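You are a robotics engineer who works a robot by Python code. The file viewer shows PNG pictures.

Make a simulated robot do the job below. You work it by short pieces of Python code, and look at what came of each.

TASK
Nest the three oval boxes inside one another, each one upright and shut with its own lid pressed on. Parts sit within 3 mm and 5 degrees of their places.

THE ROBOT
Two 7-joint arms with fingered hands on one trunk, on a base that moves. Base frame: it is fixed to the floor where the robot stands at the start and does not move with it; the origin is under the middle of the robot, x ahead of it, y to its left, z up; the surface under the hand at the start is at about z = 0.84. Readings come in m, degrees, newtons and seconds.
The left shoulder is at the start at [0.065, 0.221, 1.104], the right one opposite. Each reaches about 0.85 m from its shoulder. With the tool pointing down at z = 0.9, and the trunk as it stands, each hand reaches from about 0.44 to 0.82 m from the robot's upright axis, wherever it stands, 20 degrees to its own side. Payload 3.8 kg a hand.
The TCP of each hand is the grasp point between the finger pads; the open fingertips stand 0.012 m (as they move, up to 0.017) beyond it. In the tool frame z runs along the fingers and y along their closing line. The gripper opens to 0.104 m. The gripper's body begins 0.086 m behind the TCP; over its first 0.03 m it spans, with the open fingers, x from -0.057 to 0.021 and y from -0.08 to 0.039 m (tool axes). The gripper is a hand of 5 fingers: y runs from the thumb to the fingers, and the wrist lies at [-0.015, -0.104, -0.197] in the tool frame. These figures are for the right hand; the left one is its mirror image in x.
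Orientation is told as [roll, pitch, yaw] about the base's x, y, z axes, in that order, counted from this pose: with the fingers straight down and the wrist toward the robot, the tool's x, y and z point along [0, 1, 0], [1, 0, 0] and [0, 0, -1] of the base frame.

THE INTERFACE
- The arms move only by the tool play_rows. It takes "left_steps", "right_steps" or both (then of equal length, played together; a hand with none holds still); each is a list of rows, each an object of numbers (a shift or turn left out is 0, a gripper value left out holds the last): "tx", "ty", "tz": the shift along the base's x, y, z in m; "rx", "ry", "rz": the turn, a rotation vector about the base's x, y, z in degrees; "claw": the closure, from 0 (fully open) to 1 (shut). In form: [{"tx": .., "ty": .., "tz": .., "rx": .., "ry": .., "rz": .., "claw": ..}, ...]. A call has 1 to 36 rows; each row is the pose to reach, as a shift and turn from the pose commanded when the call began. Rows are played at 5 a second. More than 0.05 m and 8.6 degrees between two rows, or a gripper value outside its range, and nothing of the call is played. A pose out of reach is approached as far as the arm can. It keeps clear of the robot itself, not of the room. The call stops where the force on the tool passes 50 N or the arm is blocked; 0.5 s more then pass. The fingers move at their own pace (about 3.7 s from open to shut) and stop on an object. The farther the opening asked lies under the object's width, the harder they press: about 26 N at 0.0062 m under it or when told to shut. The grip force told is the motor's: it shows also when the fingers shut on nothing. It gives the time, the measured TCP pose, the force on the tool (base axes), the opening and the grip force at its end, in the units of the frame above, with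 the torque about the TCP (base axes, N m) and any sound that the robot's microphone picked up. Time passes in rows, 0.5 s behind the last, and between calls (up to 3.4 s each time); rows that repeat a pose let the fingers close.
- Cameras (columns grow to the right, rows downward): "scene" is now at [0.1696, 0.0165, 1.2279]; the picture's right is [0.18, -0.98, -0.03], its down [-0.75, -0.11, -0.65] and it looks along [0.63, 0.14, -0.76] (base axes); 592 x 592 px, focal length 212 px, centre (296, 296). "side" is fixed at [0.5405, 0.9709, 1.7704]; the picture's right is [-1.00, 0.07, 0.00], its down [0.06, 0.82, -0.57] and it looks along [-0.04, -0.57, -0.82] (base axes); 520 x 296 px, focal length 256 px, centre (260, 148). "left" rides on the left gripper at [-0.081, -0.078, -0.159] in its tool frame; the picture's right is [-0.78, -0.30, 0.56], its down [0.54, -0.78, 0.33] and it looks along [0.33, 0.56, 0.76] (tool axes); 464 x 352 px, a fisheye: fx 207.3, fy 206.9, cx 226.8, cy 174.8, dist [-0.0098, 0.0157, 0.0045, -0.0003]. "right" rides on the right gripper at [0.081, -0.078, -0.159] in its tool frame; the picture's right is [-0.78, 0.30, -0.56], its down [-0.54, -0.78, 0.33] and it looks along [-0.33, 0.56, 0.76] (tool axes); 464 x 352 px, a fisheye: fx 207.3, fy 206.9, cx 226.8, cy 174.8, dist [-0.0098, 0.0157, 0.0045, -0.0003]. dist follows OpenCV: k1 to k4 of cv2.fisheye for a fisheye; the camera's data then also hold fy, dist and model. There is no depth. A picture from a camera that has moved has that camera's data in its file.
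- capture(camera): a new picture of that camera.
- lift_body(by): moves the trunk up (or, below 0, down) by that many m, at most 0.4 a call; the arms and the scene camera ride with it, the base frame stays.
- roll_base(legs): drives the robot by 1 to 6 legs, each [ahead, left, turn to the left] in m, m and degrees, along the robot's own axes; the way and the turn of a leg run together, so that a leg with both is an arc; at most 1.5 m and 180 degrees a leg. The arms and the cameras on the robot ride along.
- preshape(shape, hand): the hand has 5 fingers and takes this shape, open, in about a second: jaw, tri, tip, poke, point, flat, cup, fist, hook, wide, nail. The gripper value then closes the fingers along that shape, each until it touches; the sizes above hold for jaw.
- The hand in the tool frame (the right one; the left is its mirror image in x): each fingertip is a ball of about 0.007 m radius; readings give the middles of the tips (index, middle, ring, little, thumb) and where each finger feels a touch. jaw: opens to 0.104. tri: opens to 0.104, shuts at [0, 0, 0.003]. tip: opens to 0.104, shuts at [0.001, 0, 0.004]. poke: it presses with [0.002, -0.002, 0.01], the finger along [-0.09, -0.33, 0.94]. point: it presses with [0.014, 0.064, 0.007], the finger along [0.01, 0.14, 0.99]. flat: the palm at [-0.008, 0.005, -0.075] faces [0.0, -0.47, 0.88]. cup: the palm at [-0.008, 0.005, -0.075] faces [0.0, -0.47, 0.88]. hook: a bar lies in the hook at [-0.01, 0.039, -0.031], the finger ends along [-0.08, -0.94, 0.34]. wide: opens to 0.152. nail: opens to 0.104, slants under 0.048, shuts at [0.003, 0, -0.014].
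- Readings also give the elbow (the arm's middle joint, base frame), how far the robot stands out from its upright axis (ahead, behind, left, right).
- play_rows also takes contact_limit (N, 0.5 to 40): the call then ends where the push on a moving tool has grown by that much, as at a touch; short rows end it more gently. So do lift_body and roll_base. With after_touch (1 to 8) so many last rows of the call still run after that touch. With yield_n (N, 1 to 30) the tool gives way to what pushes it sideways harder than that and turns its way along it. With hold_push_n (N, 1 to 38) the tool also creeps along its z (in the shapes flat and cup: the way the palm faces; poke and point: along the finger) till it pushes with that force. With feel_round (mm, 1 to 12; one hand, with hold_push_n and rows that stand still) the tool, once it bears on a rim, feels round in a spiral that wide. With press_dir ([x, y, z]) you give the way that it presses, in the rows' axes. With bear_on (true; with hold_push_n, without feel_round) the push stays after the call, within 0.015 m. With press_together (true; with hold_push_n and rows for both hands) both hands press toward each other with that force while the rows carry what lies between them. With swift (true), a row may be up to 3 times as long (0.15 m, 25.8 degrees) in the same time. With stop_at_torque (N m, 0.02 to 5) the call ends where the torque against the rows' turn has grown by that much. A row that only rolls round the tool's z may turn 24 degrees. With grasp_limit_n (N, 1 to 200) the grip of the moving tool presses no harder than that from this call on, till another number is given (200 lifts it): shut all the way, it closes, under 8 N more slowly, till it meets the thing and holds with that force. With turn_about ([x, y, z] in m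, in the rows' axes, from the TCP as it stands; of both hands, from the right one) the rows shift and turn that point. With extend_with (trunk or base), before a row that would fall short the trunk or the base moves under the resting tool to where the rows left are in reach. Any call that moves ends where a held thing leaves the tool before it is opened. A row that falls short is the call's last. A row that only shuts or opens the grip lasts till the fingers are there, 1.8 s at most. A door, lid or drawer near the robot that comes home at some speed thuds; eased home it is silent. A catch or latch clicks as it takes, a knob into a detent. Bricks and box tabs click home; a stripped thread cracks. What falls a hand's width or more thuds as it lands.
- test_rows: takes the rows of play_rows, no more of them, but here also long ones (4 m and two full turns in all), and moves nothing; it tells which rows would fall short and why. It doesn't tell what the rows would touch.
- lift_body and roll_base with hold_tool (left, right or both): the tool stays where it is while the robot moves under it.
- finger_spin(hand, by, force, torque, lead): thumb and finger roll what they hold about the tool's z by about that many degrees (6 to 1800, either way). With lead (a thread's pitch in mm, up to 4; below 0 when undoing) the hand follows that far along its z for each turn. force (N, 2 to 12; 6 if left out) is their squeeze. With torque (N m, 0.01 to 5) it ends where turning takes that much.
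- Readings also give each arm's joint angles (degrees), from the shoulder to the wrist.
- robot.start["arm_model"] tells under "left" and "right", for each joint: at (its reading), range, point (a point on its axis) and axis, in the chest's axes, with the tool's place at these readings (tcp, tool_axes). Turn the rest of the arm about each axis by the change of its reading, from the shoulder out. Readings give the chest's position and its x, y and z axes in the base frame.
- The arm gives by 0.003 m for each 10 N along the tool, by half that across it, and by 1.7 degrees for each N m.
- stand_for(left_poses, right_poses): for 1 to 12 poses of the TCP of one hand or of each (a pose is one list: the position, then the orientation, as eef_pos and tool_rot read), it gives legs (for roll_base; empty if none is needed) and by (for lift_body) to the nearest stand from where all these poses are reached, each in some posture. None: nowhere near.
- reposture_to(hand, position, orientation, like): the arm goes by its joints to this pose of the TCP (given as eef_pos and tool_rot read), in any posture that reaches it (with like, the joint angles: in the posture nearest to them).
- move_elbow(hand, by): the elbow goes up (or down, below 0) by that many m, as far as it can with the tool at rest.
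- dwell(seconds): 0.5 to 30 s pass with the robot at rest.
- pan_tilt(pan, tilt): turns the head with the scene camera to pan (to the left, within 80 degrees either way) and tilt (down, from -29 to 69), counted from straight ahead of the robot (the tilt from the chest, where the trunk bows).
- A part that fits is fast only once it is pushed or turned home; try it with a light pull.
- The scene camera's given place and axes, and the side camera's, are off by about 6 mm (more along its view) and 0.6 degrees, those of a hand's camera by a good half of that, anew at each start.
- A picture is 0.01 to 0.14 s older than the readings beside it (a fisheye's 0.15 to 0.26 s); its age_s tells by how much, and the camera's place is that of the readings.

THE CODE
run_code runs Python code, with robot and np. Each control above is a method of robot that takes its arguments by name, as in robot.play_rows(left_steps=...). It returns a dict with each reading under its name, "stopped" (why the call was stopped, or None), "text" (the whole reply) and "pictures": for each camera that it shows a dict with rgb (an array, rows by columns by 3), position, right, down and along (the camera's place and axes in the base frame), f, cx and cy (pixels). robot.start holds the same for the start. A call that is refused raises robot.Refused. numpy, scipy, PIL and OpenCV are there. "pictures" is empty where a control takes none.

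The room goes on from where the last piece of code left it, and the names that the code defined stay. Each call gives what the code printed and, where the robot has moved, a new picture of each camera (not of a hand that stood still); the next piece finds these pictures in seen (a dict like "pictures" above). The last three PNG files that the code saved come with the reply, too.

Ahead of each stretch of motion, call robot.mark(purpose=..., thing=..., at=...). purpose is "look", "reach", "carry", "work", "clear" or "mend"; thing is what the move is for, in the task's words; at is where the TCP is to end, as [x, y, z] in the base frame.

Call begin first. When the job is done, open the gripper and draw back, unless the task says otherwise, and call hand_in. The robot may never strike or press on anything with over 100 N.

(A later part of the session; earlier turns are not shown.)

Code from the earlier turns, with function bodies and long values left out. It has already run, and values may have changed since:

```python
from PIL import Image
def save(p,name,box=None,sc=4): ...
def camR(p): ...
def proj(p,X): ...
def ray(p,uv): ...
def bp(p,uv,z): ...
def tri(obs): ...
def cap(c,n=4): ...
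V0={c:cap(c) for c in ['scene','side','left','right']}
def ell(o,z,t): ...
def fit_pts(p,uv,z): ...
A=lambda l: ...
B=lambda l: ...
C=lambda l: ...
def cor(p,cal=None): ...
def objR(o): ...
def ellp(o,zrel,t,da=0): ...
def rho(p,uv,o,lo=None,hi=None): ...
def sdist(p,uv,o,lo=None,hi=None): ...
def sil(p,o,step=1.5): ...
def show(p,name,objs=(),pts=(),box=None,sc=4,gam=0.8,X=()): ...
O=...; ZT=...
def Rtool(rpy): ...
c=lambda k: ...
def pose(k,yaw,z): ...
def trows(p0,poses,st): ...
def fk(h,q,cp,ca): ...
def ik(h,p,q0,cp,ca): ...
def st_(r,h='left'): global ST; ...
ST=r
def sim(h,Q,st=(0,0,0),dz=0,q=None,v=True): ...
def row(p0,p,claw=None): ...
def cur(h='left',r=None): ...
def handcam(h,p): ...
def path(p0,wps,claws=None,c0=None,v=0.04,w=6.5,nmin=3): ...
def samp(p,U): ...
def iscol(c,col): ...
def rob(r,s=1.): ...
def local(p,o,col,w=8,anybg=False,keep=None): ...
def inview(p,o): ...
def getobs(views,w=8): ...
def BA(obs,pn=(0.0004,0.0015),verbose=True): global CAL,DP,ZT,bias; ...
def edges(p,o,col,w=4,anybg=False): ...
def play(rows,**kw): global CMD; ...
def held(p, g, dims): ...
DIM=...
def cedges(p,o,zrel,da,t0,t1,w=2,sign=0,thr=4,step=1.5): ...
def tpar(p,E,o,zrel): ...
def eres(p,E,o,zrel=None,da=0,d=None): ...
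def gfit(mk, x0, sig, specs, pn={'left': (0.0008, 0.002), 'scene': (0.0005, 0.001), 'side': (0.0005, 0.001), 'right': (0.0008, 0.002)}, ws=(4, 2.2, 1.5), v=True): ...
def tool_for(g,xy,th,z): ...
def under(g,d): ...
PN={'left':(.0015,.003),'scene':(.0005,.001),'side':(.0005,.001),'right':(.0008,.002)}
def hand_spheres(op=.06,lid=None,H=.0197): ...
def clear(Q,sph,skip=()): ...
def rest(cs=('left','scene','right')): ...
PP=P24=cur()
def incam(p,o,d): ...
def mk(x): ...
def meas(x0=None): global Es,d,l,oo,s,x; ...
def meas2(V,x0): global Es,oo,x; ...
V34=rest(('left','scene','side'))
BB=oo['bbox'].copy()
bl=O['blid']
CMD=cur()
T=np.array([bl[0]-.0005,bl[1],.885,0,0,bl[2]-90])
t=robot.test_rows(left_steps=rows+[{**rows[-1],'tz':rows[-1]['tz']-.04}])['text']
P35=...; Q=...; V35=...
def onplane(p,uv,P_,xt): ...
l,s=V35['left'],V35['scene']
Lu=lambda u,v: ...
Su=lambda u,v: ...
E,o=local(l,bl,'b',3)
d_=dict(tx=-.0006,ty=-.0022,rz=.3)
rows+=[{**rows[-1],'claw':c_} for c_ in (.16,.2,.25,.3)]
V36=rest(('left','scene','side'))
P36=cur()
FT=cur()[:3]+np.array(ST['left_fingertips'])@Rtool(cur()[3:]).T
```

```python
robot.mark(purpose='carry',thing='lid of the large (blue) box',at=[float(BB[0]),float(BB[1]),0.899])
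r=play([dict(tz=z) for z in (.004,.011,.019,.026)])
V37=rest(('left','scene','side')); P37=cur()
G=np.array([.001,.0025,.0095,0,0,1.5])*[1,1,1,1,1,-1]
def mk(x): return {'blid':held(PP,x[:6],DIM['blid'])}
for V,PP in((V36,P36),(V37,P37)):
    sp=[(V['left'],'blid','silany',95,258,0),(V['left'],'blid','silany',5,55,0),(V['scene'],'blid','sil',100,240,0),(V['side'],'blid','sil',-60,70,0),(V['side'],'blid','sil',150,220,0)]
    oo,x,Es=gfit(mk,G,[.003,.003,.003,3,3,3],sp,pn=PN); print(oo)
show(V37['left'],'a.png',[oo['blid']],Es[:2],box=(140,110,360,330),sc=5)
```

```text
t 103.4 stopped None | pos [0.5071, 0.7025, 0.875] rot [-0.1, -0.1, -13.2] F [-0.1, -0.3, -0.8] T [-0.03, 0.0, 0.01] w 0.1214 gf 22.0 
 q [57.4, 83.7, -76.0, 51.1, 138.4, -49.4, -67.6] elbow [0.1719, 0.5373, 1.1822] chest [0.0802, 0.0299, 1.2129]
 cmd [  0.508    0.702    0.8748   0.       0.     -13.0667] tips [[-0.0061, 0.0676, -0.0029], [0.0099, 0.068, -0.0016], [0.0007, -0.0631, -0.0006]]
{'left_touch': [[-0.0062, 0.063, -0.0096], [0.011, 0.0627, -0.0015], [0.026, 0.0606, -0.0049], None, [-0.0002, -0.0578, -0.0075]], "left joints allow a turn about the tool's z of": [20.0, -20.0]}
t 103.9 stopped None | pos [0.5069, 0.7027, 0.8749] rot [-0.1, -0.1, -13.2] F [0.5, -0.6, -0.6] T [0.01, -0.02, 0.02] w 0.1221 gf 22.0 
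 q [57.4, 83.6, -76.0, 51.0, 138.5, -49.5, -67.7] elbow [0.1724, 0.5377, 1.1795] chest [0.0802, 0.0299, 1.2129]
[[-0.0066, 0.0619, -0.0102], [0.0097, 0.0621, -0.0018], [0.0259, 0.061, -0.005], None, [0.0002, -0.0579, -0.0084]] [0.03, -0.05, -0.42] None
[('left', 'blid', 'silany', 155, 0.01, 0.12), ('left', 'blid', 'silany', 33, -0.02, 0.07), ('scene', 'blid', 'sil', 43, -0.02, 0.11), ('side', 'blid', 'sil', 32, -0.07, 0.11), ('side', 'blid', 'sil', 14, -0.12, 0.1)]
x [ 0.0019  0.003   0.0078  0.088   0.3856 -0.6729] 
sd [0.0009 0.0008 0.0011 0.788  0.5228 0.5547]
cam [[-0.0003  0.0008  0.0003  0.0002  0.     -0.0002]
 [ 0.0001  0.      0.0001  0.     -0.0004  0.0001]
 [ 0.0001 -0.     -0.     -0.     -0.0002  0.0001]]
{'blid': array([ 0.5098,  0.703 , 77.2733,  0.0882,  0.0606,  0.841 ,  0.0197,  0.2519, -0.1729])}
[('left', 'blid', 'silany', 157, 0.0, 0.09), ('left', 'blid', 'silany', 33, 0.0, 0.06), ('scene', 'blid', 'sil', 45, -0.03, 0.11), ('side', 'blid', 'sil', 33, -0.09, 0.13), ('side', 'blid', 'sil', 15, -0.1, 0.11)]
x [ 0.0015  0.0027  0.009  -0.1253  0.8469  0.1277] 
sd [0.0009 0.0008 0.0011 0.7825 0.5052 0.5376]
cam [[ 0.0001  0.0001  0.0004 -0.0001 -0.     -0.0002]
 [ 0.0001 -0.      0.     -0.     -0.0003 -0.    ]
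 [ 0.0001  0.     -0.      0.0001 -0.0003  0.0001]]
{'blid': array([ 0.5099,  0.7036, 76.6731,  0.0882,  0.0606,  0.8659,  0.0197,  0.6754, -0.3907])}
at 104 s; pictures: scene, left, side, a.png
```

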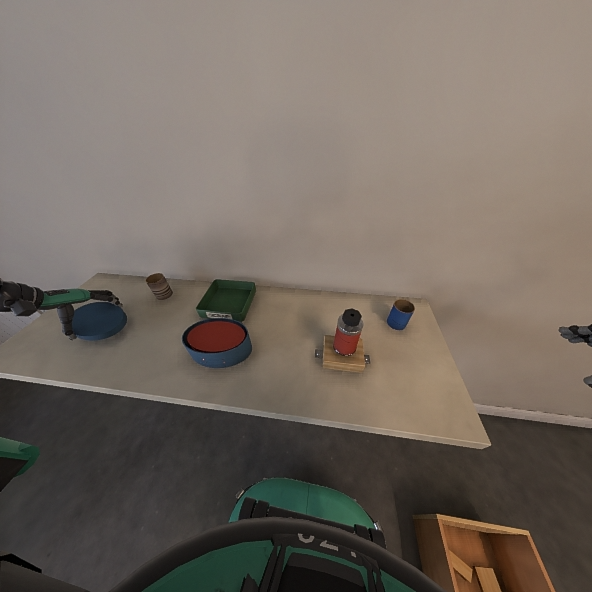

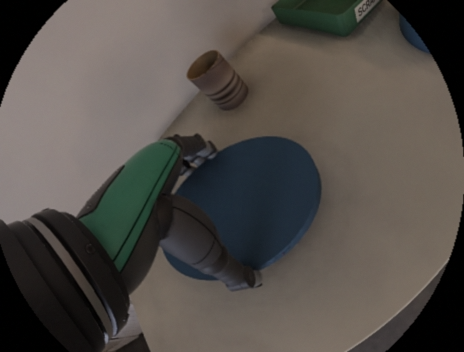

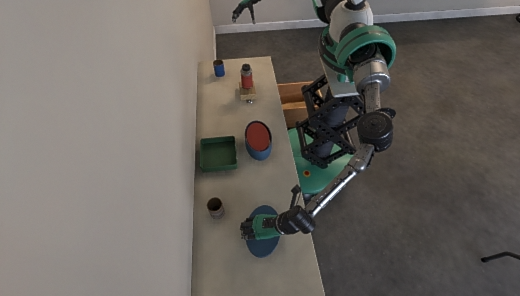

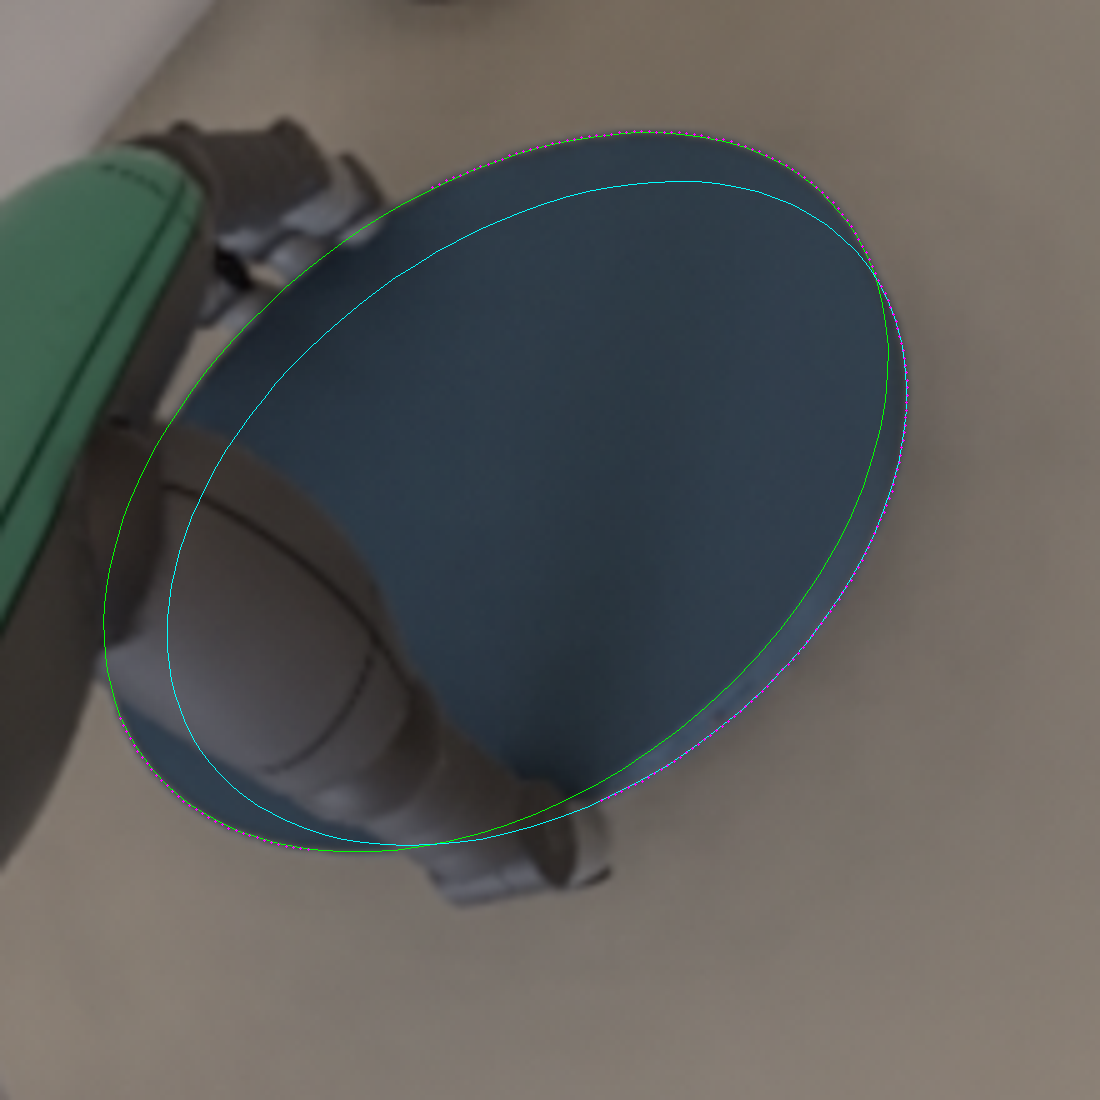

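```python
G=np.array([.0017,.0028,.0088,0,.7,-.1]); CMD=cur()
T=tool_for(G,BB[:2],BB[2],0.927); print(T)
rows,Q=path(CMD,[[.506,.665,.922,-.2,0,-11],[.50,.46,.952,-.5,0,0],T],v=.035)
print(Q); clear(Q,hand_spheres(.068,DIM['blid'],.012)); t=robot.test_rows(left_steps=rows+[{**rows[-1],'tz':rows[-1]['tz']-.045}])['text']; print(t)
if t.startswith('every row'):
    r=play(rows); V38=rest(('left','scene','side')); PP=P38=cur(); l,s,d=V38['left'],V38['scene'],V38['side']
    lo=held(PP,G,DIM['blid']); print(lo)
    for p,nm,bx,s_ in ((l,'a.png',(140,110,360,330),5),(s,'b.png',(160,275,280,380),9),(d,'c.png',(225,95,295,170),12)): show(p,nm,[lo,BB],[],bx,s_)
```

```text
[ 0.4946  0.3131  0.9358 -0.7    -0.0006  5.9667]
[[  0.5069   0.7027   0.8749  -0.1     -0.1    -13.2   ]
 [  0.5068   0.6993   0.8825  -0.1123  -0.0823 -12.9907]
 [  0.5067   0.6936   0.8933  -0.1302  -0.0565 -12.6464]
 [  0.5065   0.6849   0.9058  -0.1536  -0.0272 -12.1392]
 [  0.5062   0.6728   0.9175  -0.1825  -0.0042 -11.4456]
 [  0.5058   0.6566   0.9253  -0.2172   0.     -10.5225]
 [  0.5052   0.6331   0.9321  -0.2585   0.      -9.1839]
 [  0.5043   0.6026   0.9385  -0.3051   0.      -7.463 ]
 [  0.5033   0.5671   0.9441  -0.3553   0.      -5.4937]
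 [  0.5022   0.5292   0.9484  -0.4064   0.      -3.4544]
 [  0.501    0.4921   0.9511  -0.456    0.      -1.5436]
 [  0.5      0.4589   0.952   -0.5015  -0.       0.0501]
 [  0.499    0.4293   0.9514  -0.5429  -0.       1.3764]
 [  0.498    0.4019   0.9497  -0.5807  -0.0001   2.557 ]
 [  0.4971   0.3772   0.9473  -0.6145  -0.0002   3.5775]
 [  0.4963   0.3555   0.9442  -0.6438  -0.0004   4.4298]
 [  0.4956   0.3373   0.9411  -0.668   -0.0005   5.1114]
 [  0.495    0.323    0.9381  -0.6869  -0.0005   5.6232]
 [  0.4946   0.3131   0.9358  -0.7     -0.0006   5.9667]]
tray (0.0354, 'fing', [0.495, 0.313, 0.936])
bbox1 (0.0186, 'fing', [0.495, 0.313, 0.936])
bbox2 (0.0176, 'fing', [0.495, 0.313, 0.936])
every row is in reach
left fingertips at the last pose, as now bent (base frame): [[0.562, 0.314, 0.894], [0.56, 0.331, 0.893], [0.557, 0.346, 0.894], [0.551, 0.362, 0.913], [0.432, 0.307, 0.892]]
t 107.8 stopped None | pos [0.4928, 0.3122, 0.9361] rot [-0.6, -0.2, 6.2] F [0.6, 0.5, 0.1] T [0.0, 0.0, 0.03] w 0.1214 gf 22.1 
 q [50.8, 88.0, -62.1, 136.3, 43.3, -61.2, 67.1] elbow [0.1579, 0.5397, 1.1972] chest [0.0803, 0.0297, 1.2129]
 cmd [ 0.4946  0.3131  0.9358 -0.7    -0.0006  5.9667] tips [[-0.0056, 0.0657, -0.0015], [0.0109, 0.066, -0.0031], [0.0011, -0.065, -0.0022]]
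{'left_touch': [[-0.0051, 0.0616, -0.0096], [0.0098, 0.0611, -0.0027], [0.026, 0.0593, -0.0052], None, [0.001, -0.0586, -0.0099]], "left joints allow a turn about the tool's z of": [220.0, -110.0]}
t 108.3 stopped None | pos [0.4927, 0.3124, 0.9359] rot [-0.5, -0.1, 6.0] F [-0.4, 1.1, -1.1] T [0.03, 0.03, -0.02] w 0.1215 gf 21.9 
 q [50.8, 88.1, -62.1, 136.3, 43.4, -61.1, 67.0] elbow [0.1501, 0.5414, 1.1935] chest [0.0802, 0.0298, 1.2129]
[[-0.0059, 0.0607, -0.0098], [0.01, 0.0606, -0.002], [0.0252, 0.0589, -0.0044], None, [-0.0007, -0.0593, -0.0099]] [0.1, 0.47, -0.37] None
[ 0.4953  0.3143 96.1002  0.0882  0.0606  0.9271  0.0197  0.2093 -0.0779]
at 108 s; pictures: scene, left, side, a.png, b.png, c.png
```

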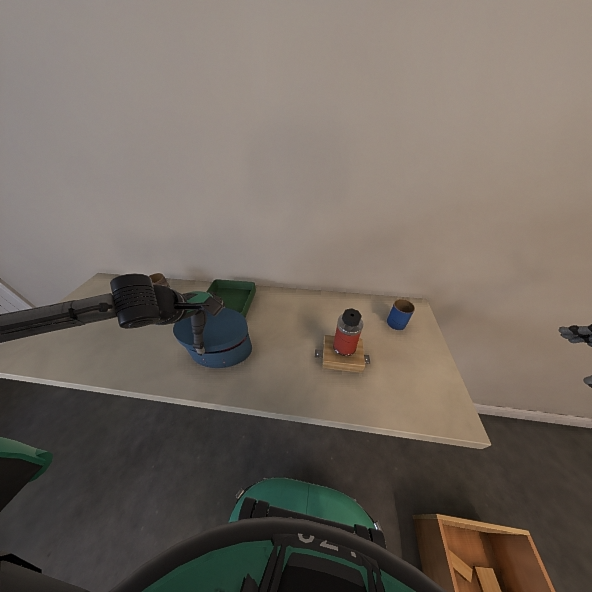

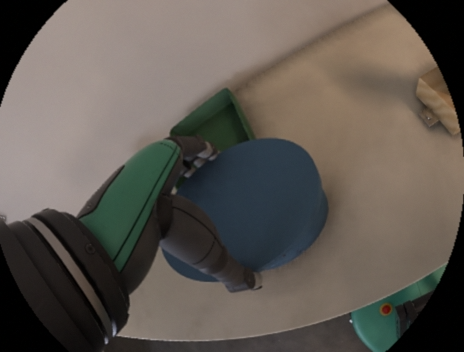

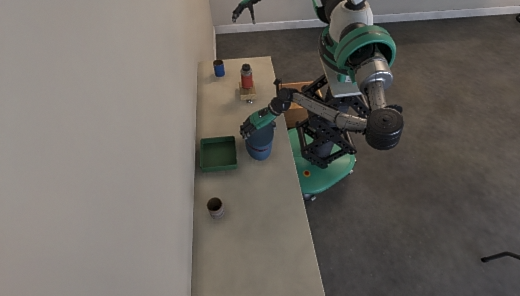

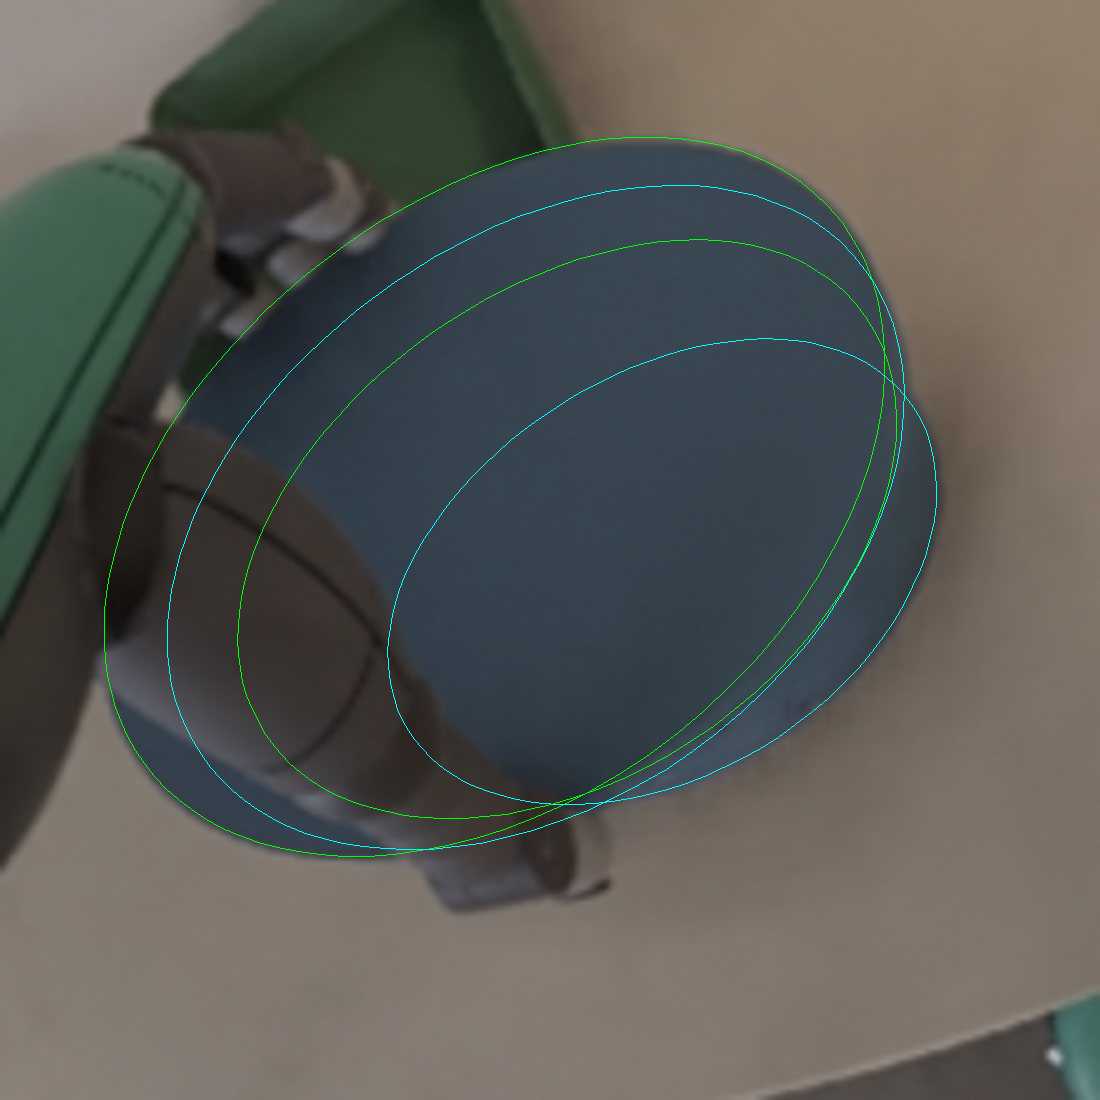

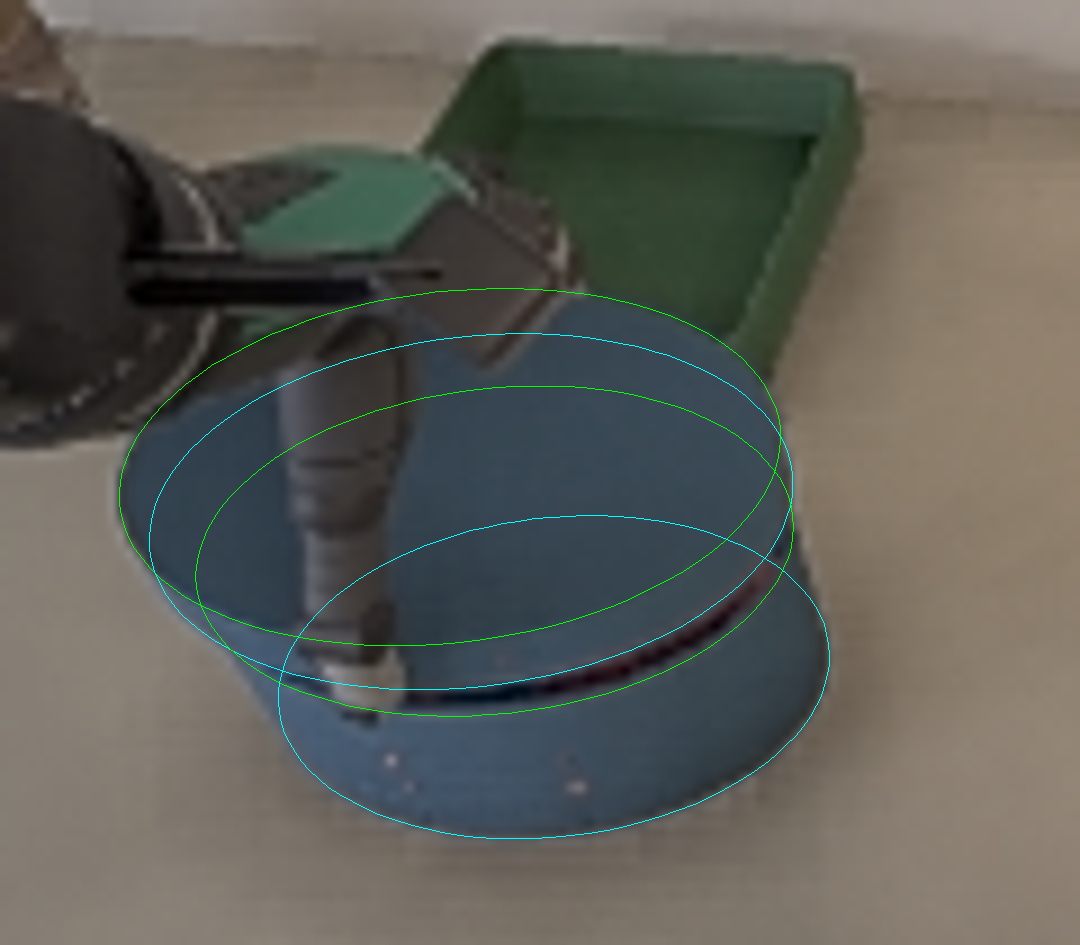

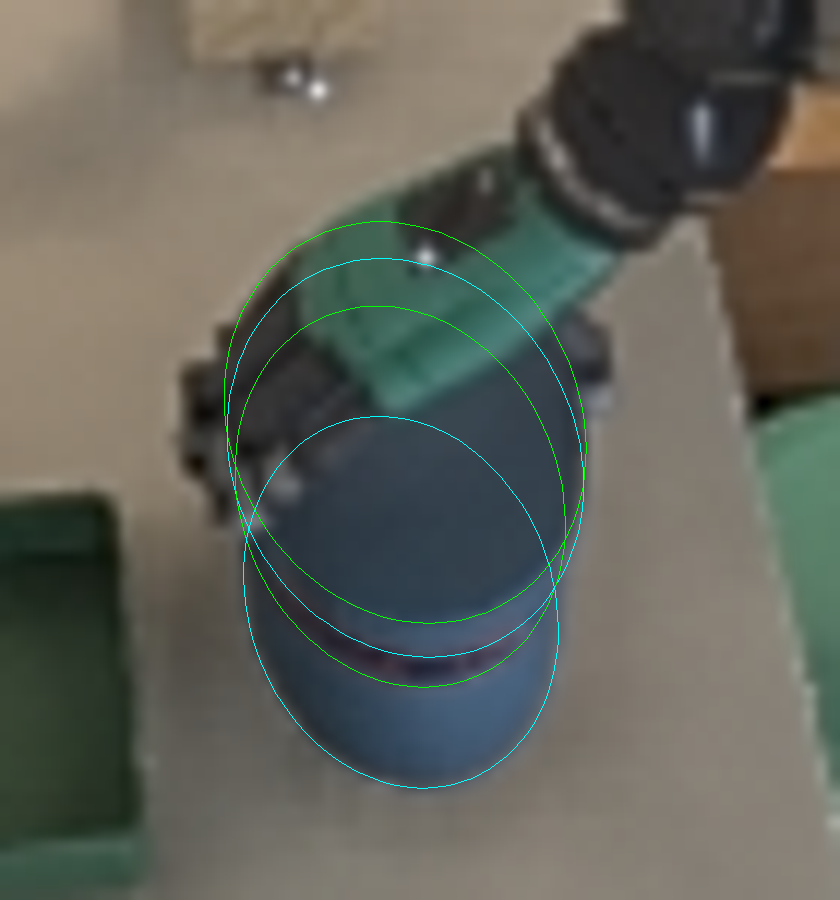

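```python
def mk(x): return {'blid':np.r_[x[:3],DIM['blid'][:2],x[3],.0197,x[4:6]],'bbox':np.r_[x[6:9],DIM['bbox'][:2],ZT,.0648],'wall':.003}
def spb(l,s,d): return [(l,'blid','silany',178,258,0),(l,'blid','silany',5,58,0),(l,'bbox','silany',92,175,0),(s,'blid','silany',-5,45,0),(s,'blid','silany',190,250,0),(s,'bbox','sil',30,185,0),(d,'blid','sil',55,100,0),(d,'blid','top',-20,50,1),(d,'bbox','sil',-70,70,0),(V34['scene'],'bbox','sil',0,360,0),(V34['left'],'bbox','sil',20,250,0)]
oo,x,Es=gfit(mk,np.r_[lo[:3],lo[5],lo[7:9],BB[:3]],[.002,.002,1,.0015,.7,.7,.0007,.0007,.3],spb(l,s,d),pn=PN,ws=(3,2,1.5)); e=x[6:9]-x[:3]; print('box-lid',e,x[3:6])
if np.abs(e[:2]).max()<.004 and np.abs(x[4:6]).max()<1.5:
    d_=dict(tx=e[0],ty=e[1],rx=-x[4]*.8,ry=-x[5]*.8,rz=e[2]); dz=x[3]-(ZT+.0648+.004)
    r=play([{**{k:float(v*f) for k,v in d_.items()},'tz':float(-dz*z)} for f,z in ((.5,.2),(.9,.55),(1,.85),(1,1))])
    V39=rest(('left','scene','side')); x1=x.copy(); x1[:3]=x[6:9]; x1[3]-=dz; x1[4:6]*=.2
    oo,x,Es=gfit(mk,x1,[.002,.002,.6,.0008,.5,.5,.0005,.0005,.3],spb(V39['left'],V39['scene'],V39['side']),pn=PN,ws=(3,2,1.5)); e=x[6:9]-x[:3]; print('box-lid',e,x[3:6])
```

```text
[('left', 'blid', 'silany', 59, -0.01, 0.1), ('left', 'blid', 'silany', 35, 0.01, 0.07), ('left', 'bbox', 'silany', 53, -0.0, 0.18), ('scene', 'blid', 'silany', 13, -0.06, 0.13), ('scene', 'blid', 'silany', 15, 0.12, 0.2), ('scene', 'bbox', 'sil', 58, -0.02, 0.09), ('side', 'blid', 'sil', 6, -0.15, 0.09), ('side', 'blid', 'top', 13, 0.06, 0.2), ('side', 'bbox', 'sil', 28, -0.05, 0.12), ('scene', 'bbox', 'sil', 76, -0.06, 0.23), ('left', 'bbox', 'sil', 220, -0.0, 0.08)]
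x [ 0.4952  0.3146 95.6555  0.9271  0.8006  0.0968  0.4973  0.3149 96.0307] 
sd [0.0005 0.0005 0.6032 0.0009 0.4454 0.5076 0.0004 0.0004 0.2121]
cam [[-0.0004 -0.0001  0.0013  0.0001  0.0001  0.0001]
 [ 0.      0.0001 -0.      0.0001 -0.0001  0.0001]
 [-0.      0.     -0.      0.0002  0.0001 -0.    ]
 [ 0.0001  0.     -0.0001  0.0001 -0.0001  0.0001]
 [-0.0012  0.0002 -0.0008  0.0004  0.0006 -0.0003]]
box-lid [0.0021 0.0003 0.3752] [0.9271 0.8006 0.0968]
t 109.5 stopped None | pos [0.4958, 0.3124, 0.9168] rot [-1.4, -0.3, 6.6] F [-0.3, 0.0, -1.6] T [0.01, -0.02, -0.02] w 0.1214 gf 21.8 
 q [48.9, 86.8, -63.5, 134.5, 40.2, -59.0, 68.9] elbow [0.1574, 0.5415, 1.1868] chest [0.0802, 0.0298, 1.2129]
 cmd [ 0.4967  0.3134  0.9179 -1.3451 -0.0089  6.342 ] tips [[-0.0056, 0.0657, -0.0015], [0.0109, 0.066, -0.0031], [0.0005, -0.0653, -0.0021]]
{'left_touch': [[-0.0058, 0.0603, -0.0107], [0.0098, 0.0613, -0.0016], [0.0253, 0.0592, -0.0048], None, [-0.0003, -0.0594, -0.0101]], "left joints allow a turn about the tool's z of": [220.0, -110.0]}
t 110.0 stopped None | pos [0.4957, 0.3125, 0.9168] rot [-1.3, -0.2, 6.6] F [0.0, -0.2, -0.3] T [-0.01, -0.01, 0.01] w 0.1214 gf 22.0 
 q [48.9, 86.8, -63.5, 134.6, 40.2, -59.0, 68.9] elbow [0.1574, 0.5415, 1.1868] chest [0.0802, 0.0298, 1.2129]
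[[-0.006, 0.0606, -0.0107], [0.0102, 0.0606, -0.002], [0.0254, 0.0595, -0.0048], None, [-0.0001, -0.0586, -0.0096]] [-0.24, 0.34, -0.66] None
[('left', 'blid', 'silany', 63, -0.01, 0.14), ('left', 'blid', 'silany', 36, -0.0, 0.07), ('left', 'bbox', 'silany', 59, 0.04, 0.24), ('scene', 'blid', 'silany', 13, -0.18, 0.41), ('scene', 'blid', 'silany', 16, 0.02, 0.29), ('scene', 'bbox', 'sil', 58, -0.03, 0.09), ('side', 'blid', 'sil', 8, 0.27, 0.98), ('side', 'blid', 'top', 13, 0.03, 0.16), ('side', 'bbox', 'sil', 28, -0.04, 0.11), ('scene', 'bbox', 'sil', 76, -0.06, 0.23), ('left', 'bbox', 'sil', 220, -0.0, 0.08)]
x [ 0.4979  0.3143 96.0698  0.9088 -0.0771  0.026   0.4974  0.315  96.0365] 
sd [0.0005 0.0005 0.441  0.0006 0.3424 0.4032 0.0004 0.0004 0.2103]
cam [[ 0.0005  0.0006 -0.0004  0.0002 -0.     -0.0008]
 [ 0.      0.     -0.0001  0.     -0.      0.    ]
 [-0.      0.0001 -0.      0.0003  0.0002  0.    ]
 [ 0.0001  0.     -0.0001  0.     -0.0001  0.0001]
 [-0.0013  0.0002 -0.0008  0.0004  0.0006 -0.0003]]
box-lid [-0.0005  0.0007 -0.0334] [ 0.9088 -0.0771  0.026 ]
at 110 s; pictures: scene, left, side
```

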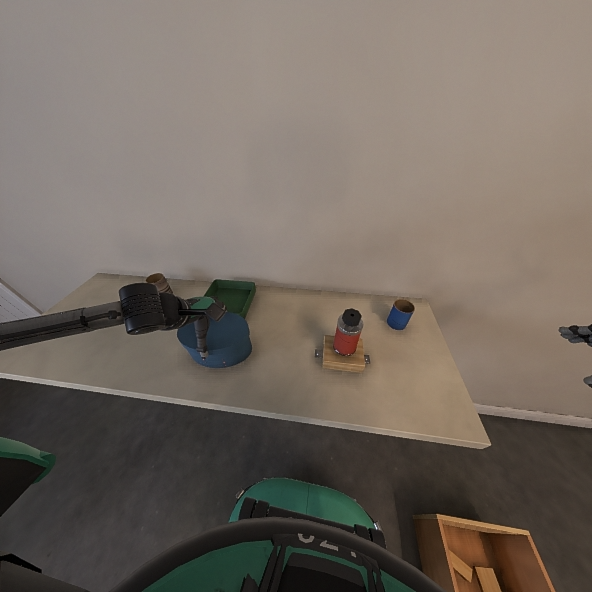

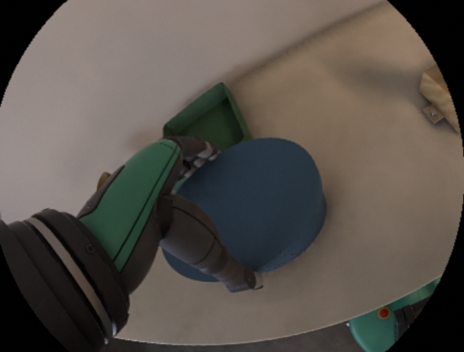

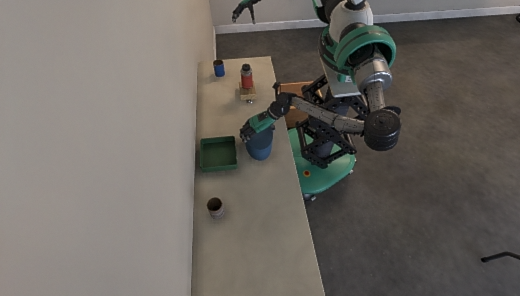

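```python
BB=oo['bbox'].copy(); z0=cur()[2]
robot.mark(purpose='work',thing='lid of the large (blue) box: press it on',at=[0.4953,0.313,0.897])
r=play([dict(tx=-.0004,ty=.0006,tz=-z) for z in (.0015,.0035,.0055,.008,.011,.014,.016,.018,.020,.022)],contact_limit=4)
print('sank',z0-cur()[2]); zc=cur()[2]
if z0-cur()[2]>0.0155:
    r=play([dict(tz=0)]*6,hold_push_n=18)
```

```text
t 112.5 stopped stopped in row 10 (left hand): the force on the tool changed by as much as was asked; the commanded pose now lies on the row's line, as far along as the tool got | pos [0.4982, 0.3132, 0.9004] rot [-1.4, -0.4, 6.5] F [0.6, 0.1, 1.5] T [0.01, -0.07, -0.01] w 0.1227 gf 22.1 
 q [47.0, 85.8, -64.8, 133.4, 36.7, -57.5, 70.4] elbow [0.1565, 0.5373, 1.1829] chest [0.08, 0.0297, 1.2129]
 cmd [ 0.4963  0.314   0.8959 -1.3451 -0.0089  6.342 ] tips [[-0.0056, 0.0657, -0.0015], [0.0109, 0.066, -0.0031], [-0.0011, -0.064, -0.0021]]
{'left_touch': [[-0.0055, 0.0613, -0.0103], [0.01, 0.0608, -0.0026], [0.0267, 0.0582, -0.0052], None, [-0.0003, -0.0588, -0.0083]], "left joints allow a turn about the tool's z of": [220.0, -110.0], 'stopped in row 10 (left hand)': "the force on the tool changed by as much as was asked; the commanded pose now lies on the row's line, as far along as the tool got"}
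sank 0.01639999999999997
t 114.2 stopped None | pos [0.4971, 0.3122, 0.8967] rot [-1.4, -0.6, 6.6] F [-1.1, 0.7, 16.1] T [0.0, -0.03, 0.18] w 0.1226 gf 22.2 
 q [46.6, 85.4, -64.9, 132.9, 35.8, -57.2, 70.9] elbow [0.1619, 0.5388, 1.1795] chest [0.0768, 0.0291, 1.2116]
 cmd [ 0.4963  0.314   0.8959 -1.3451 -0.0089  6.342 ] tips [[-0.0056, 0.0657, -0.0015], [0.0109, 0.066, -0.0031], [0.0002, -0.0656, -0.0021]]
{'left_mean force': [-1.05, 0.87, 13.59], 'left_touch': [[-0.0059, 0.0607, -0.0104], [0.0101, 0.0616, -0.0019], [0.0254, 0.059, -0.0046], None, [0.0009, -0.0589, -0.0109]], 'right_mean force': [-0.16, 0.25, 0.06], "left joints allow a turn about the tool's z of": [220.0, -110.0], 'heard': 'snap'}
at 114 s; pictures: scene, left, side
```

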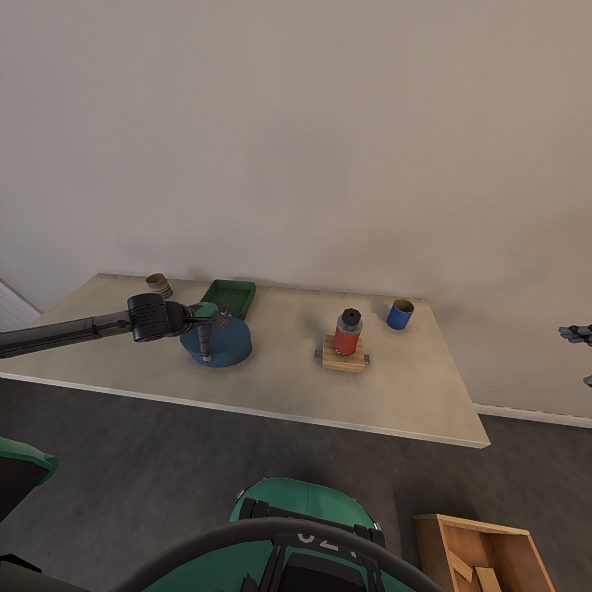

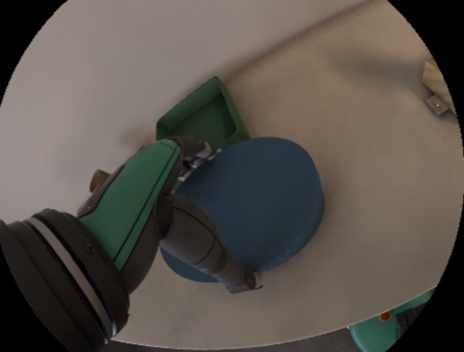

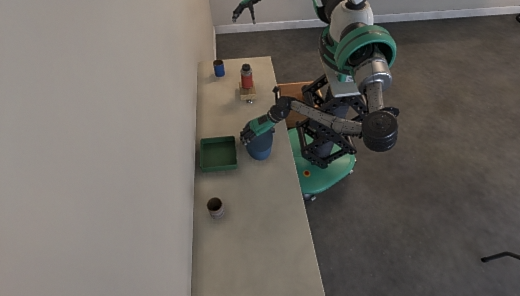

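```python
robot.mark(purpose='work',thing='lid of the large (blue) box: light pull',at=[0.497,0.3125,0.9005])
r=play([dict(tz=z) for z in (.003,.006,.008,.0095,.011,.011,.011,.011)])
```

```text
t 115.9 stopped None | pos [0.4955, 0.3134, 0.9009] rot [-1.4, -0.1, 6.6] F [-0.5, 0.2, -2.5] T [-0.08, -0.03, 0.0] w 0.1218 gf 21.9 
 q [46.8, 85.8, -64.5, 133.4, 36.9, -57.5, 70.4] elbow [0.1598, 0.541, 1.1858] chest [0.0792, 0.0304, 1.2137]
 cmd [ 0.4963  0.314   0.9069 -1.3451 -0.0089  6.342 ] tips [[-0.0056, 0.0657, -0.0015], [0.0109, 0.066, -0.0031], [0.0012, -0.0642, -0.0019]]
{'left_mean force': [0.23, 0.01, -2.04], 'left_touch': [[-0.0053, 0.0607, -0.0101], [0.0106, 0.0612, -0.0023], [0.0256, 0.0598, -0.0047], None, [0.0012, -0.0591, -0.009]], 'right_mean force': [-0.09, -0.21, -0.06], "left joints allow a turn about the tool's z of": [220.0, -110.0]}
at 116 s; pictures: scene, side
```

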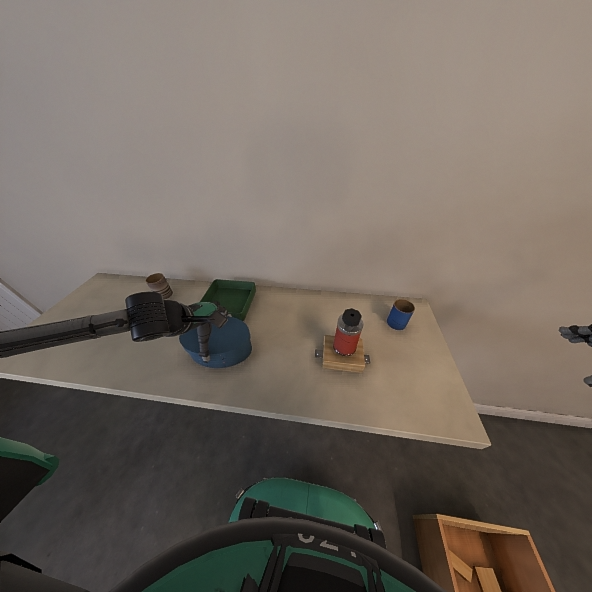

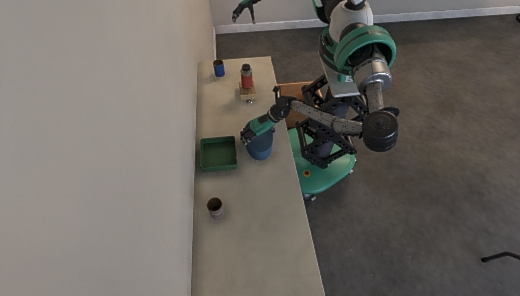

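```python
robot.mark(purpose='clear',thing='nested boxes',at=[0.47,0.5,1.04])
r=play([dict(tz=-.0013),dict(tz=-.0026),dict(tz=-.003),dict(tz=-.003)])
if r['left_mean force'][2]>-1.2 or r['left_ft_force'][2]>-0.6:
    r=play([dict(claw=.22),dict(claw=.15),dict(claw=.1)]); CMD=cur()
    if not r.get('left_touch'):
        rows,Q=path(CMD,[[CMD[0],CMD[1]+.003,.94,-1,0,6],[.47,.5,1.04,0,0,0]],claws=[.03,0],c0=.1,v=.035)
        t=robot.test_rows(left_steps=rows)['text']; print(t)
        if t.startswith('every row'): r=play(rows); V40=rest(('left','scene','side'))
```

```text
t 116.8 stopped None | pos [0.4967, 0.3132, 0.8984] rot [-1.5, -0.4, 6.5] F [-2.1, 0.4, 2.1] T [-0.01, -0.18, -0.01] w 0.1229 gf 21.3 
 q [46.5, 85.7, -64.6, 133.3, 36.2, -57.3, 70.8] elbow [0.1594, 0.5398, 1.18] chest [0.0787, 0.0303, 1.2137]
 cmd [ 0.4963  0.314   0.9039 -1.3451 -0.0089  6.342 ] tips [[-0.0056, 0.0657, -0.0015], [0.0109, 0.066, -0.0031], [-0.0007, -0.0638, -0.002]]
{'left_touch': [[-0.0061, 0.0607, -0.0111], [0.0097, 0.0608, -0.0022], [0.024, 0.0592, -0.0054], None, [-0.0003, -0.0588, -0.0092]], "left joints allow a turn about the tool's z of": [220.0, -110.0]}
Traceback (most recent call last):
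  File "code73", line 4, in <module>
    if r['left_mean force'][2]>-1.2 or r['left_ft_force'][2]>-0.6:
       ~^^^^^^^^^^^^^^^^^^^
KeyError: 'left_mean force'
at 117 s; pictures: scene, side
```

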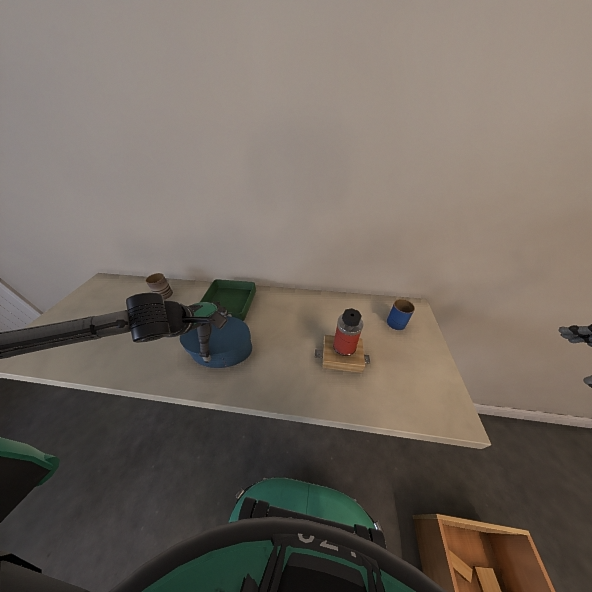

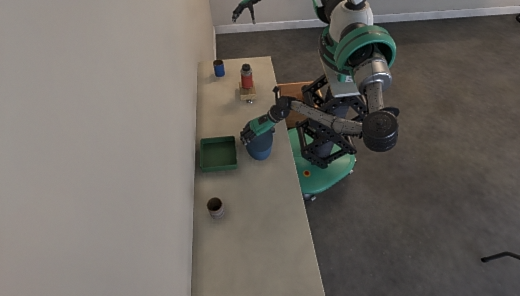

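```python
r=play([dict(claw=.22),dict(claw=.15),dict(claw=.1)]); CMD=cur()
if not r.get('left_touch'):
    rows,Q=path(CMD,[[CMD[0],CMD[1]+.003,.94,-1,0,6],[.47,.5,1.04,0,0,0]],claws=[.03,0],c0=.1,v=.035)
    t=robot.test_rows(left_steps=rows)['text']; print(t)
    if t.startswith('every row'):
        r=play(rows); V40=rest(('left','scene','side')); l,s,d=V40['left'],V40['scene'],V40['side']
        sp=[(l,'blid','silany',130,300,0),(l,'bbox','sil',-25,100,0),(s,'blid','silany',-60,20,0),(s,'blid','silany',195,270,0),(s,'bbox','sil',35,180,0),(d,'blid','sil',80,270,0),(d,'bbox','sil',-60,60,0)]
        oo,x,Es=gfit(mk,np.r_[BB[:3],.89,0,0,BB[:3]],[.002,.002,2,.002,2,2,.002,.002,2],sp,pn=PN,ws=(3,2,1.5)); print('box-lid',x[6:9]-x[:3],x[3:6])
        for p,nm,bx,s_ in ((l,'a.png',(240,60,464,260),4),(s,'b.png',(160,275,280,380),7)): show(p,nm,[oo['blid'],oo['bbox']],[E for q,E in zip(sp,Es) if q[0] is p],bx,s_)
        a=np.concatenate([V0['side']['rgb'][40:280,180:330],d['rgb'][40:280,180:330]],1); Image.fromarray(a.astype(np.uint8)).resize((1200,960),Image.BICUBIC).save('c.png')
```

```text
t 118.4 stopped None | pos [0.4965, 0.3126, 0.897] rot [-1.3, -0.2, 6.6] F [0.0, -0.1, -0.2] T [-0.01, 0.03, -0.01] w 0.1387 gf 0.1 
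 q [46.6, 85.6, -64.7, 133.1, 36.4, -57.5, 70.5] elbow [0.1607, 0.5383, 1.1832] chest [0.0792, 0.0303, 1.2137]
 cmd [ 0.4963  0.314   0.9039 -1.3451 -0.0089  6.342 ] tips [[-0.0058, 0.0752, -0.0086], [0.0112, 0.0753, -0.0067], [0.0005, -0.0766, -0.0081]]
{'left_mean force': [-0.24, 0.24, 0.71], 'right_mean force': [0.0, -0.08, 0.06], "left joints allow a turn about the tool's z of": [220.0, -110.0]}
every row is in reach
left fingertips at the last pose, as now bent (base frame): [[0.544, 0.494, 1.049], [0.544, 0.511, 1.048], [0.546, 0.527, 1.051], [0.542, 0.544, 1.072], [0.393, 0.501, 1.049]]
t 120.9 stopped None | pos [0.4694, 0.5001, 1.04] rot [0.0, -0.1, -0.1] F [0.1, 0.1, 0.3] T [0.02, 0.0, 0.02] w 0.1513 gf 0.0 
 q [60.1, 116.5, -60.5, 120.2, 96.0, -44.3, 9.3] elbow [0.039, 0.5235, 1.2859] chest [0.0791, 0.0304, 1.2135]
 cmd [ 0.47  0.5   1.04  0.    0.   -0.  ] tips [[-0.0059, 0.0828, -0.0148], [0.011, 0.0832, -0.0135], [0.0, -0.0833, -0.0144]]
{"left joints allow a turn about the tool's z of": [120.0, -90.0]}
t 121.4 stopped None | pos [0.4693, 0.5004, 1.0397] rot [0.1, -0.1, 0.0] F [0.4, -0.4, -0.3] T [0.01, -0.01, 0.05] w 0.1513 gf 0.1 
 q [60.1, 116.5, -60.5, 120.2, 95.9, -44.3, 9.4] elbow [0.039, 0.5235, 1.2859] chest [0.0791, 0.0304, 1.2135]
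None [0.41, 0.15, 0.12] None
[('left', 'blid', 'silany', 87, -0.02, 0.16), ('left', 'bbox', 'sil', 66, 0.12, 0.48), ('scene', 'blid', 'silany', 25, -0.0, 0.12), ('scene', 'blid', 'silany', 18, 0.17, 0.4), ('scene', 'bbox', 'sil', 56, 0.06, 0.24), ('side', 'blid', 'sil', 30, -0.08, 0.11), ('side', 'bbox', 'sil', 6, -0.07, 0.08)]
x [ 0.4976  0.3149 96.6803  0.8902 -0.5663  0.0329  0.4973  0.3154 95.0206] 
sd [0.0007 0.0008 0.6194 0.0007 0.7517 1.0865 0.0007 0.0008 0.68  ]
cam [[ 0.0003 -0.0005  0.0004  0.0001  0.001   0.0002]
 [-0.      0.0001  0.      0.0003 -0.      0.0001]
 [-0.     -0.     -0.     -0.0001  0.0001  0.    ]]
box-lid [-0.0003  0.0005 -1.6598] [ 0.8902 -0.5663  0.0329]
at 121 s; pictures: scene, left, side, a.png, b.png, c.png
```

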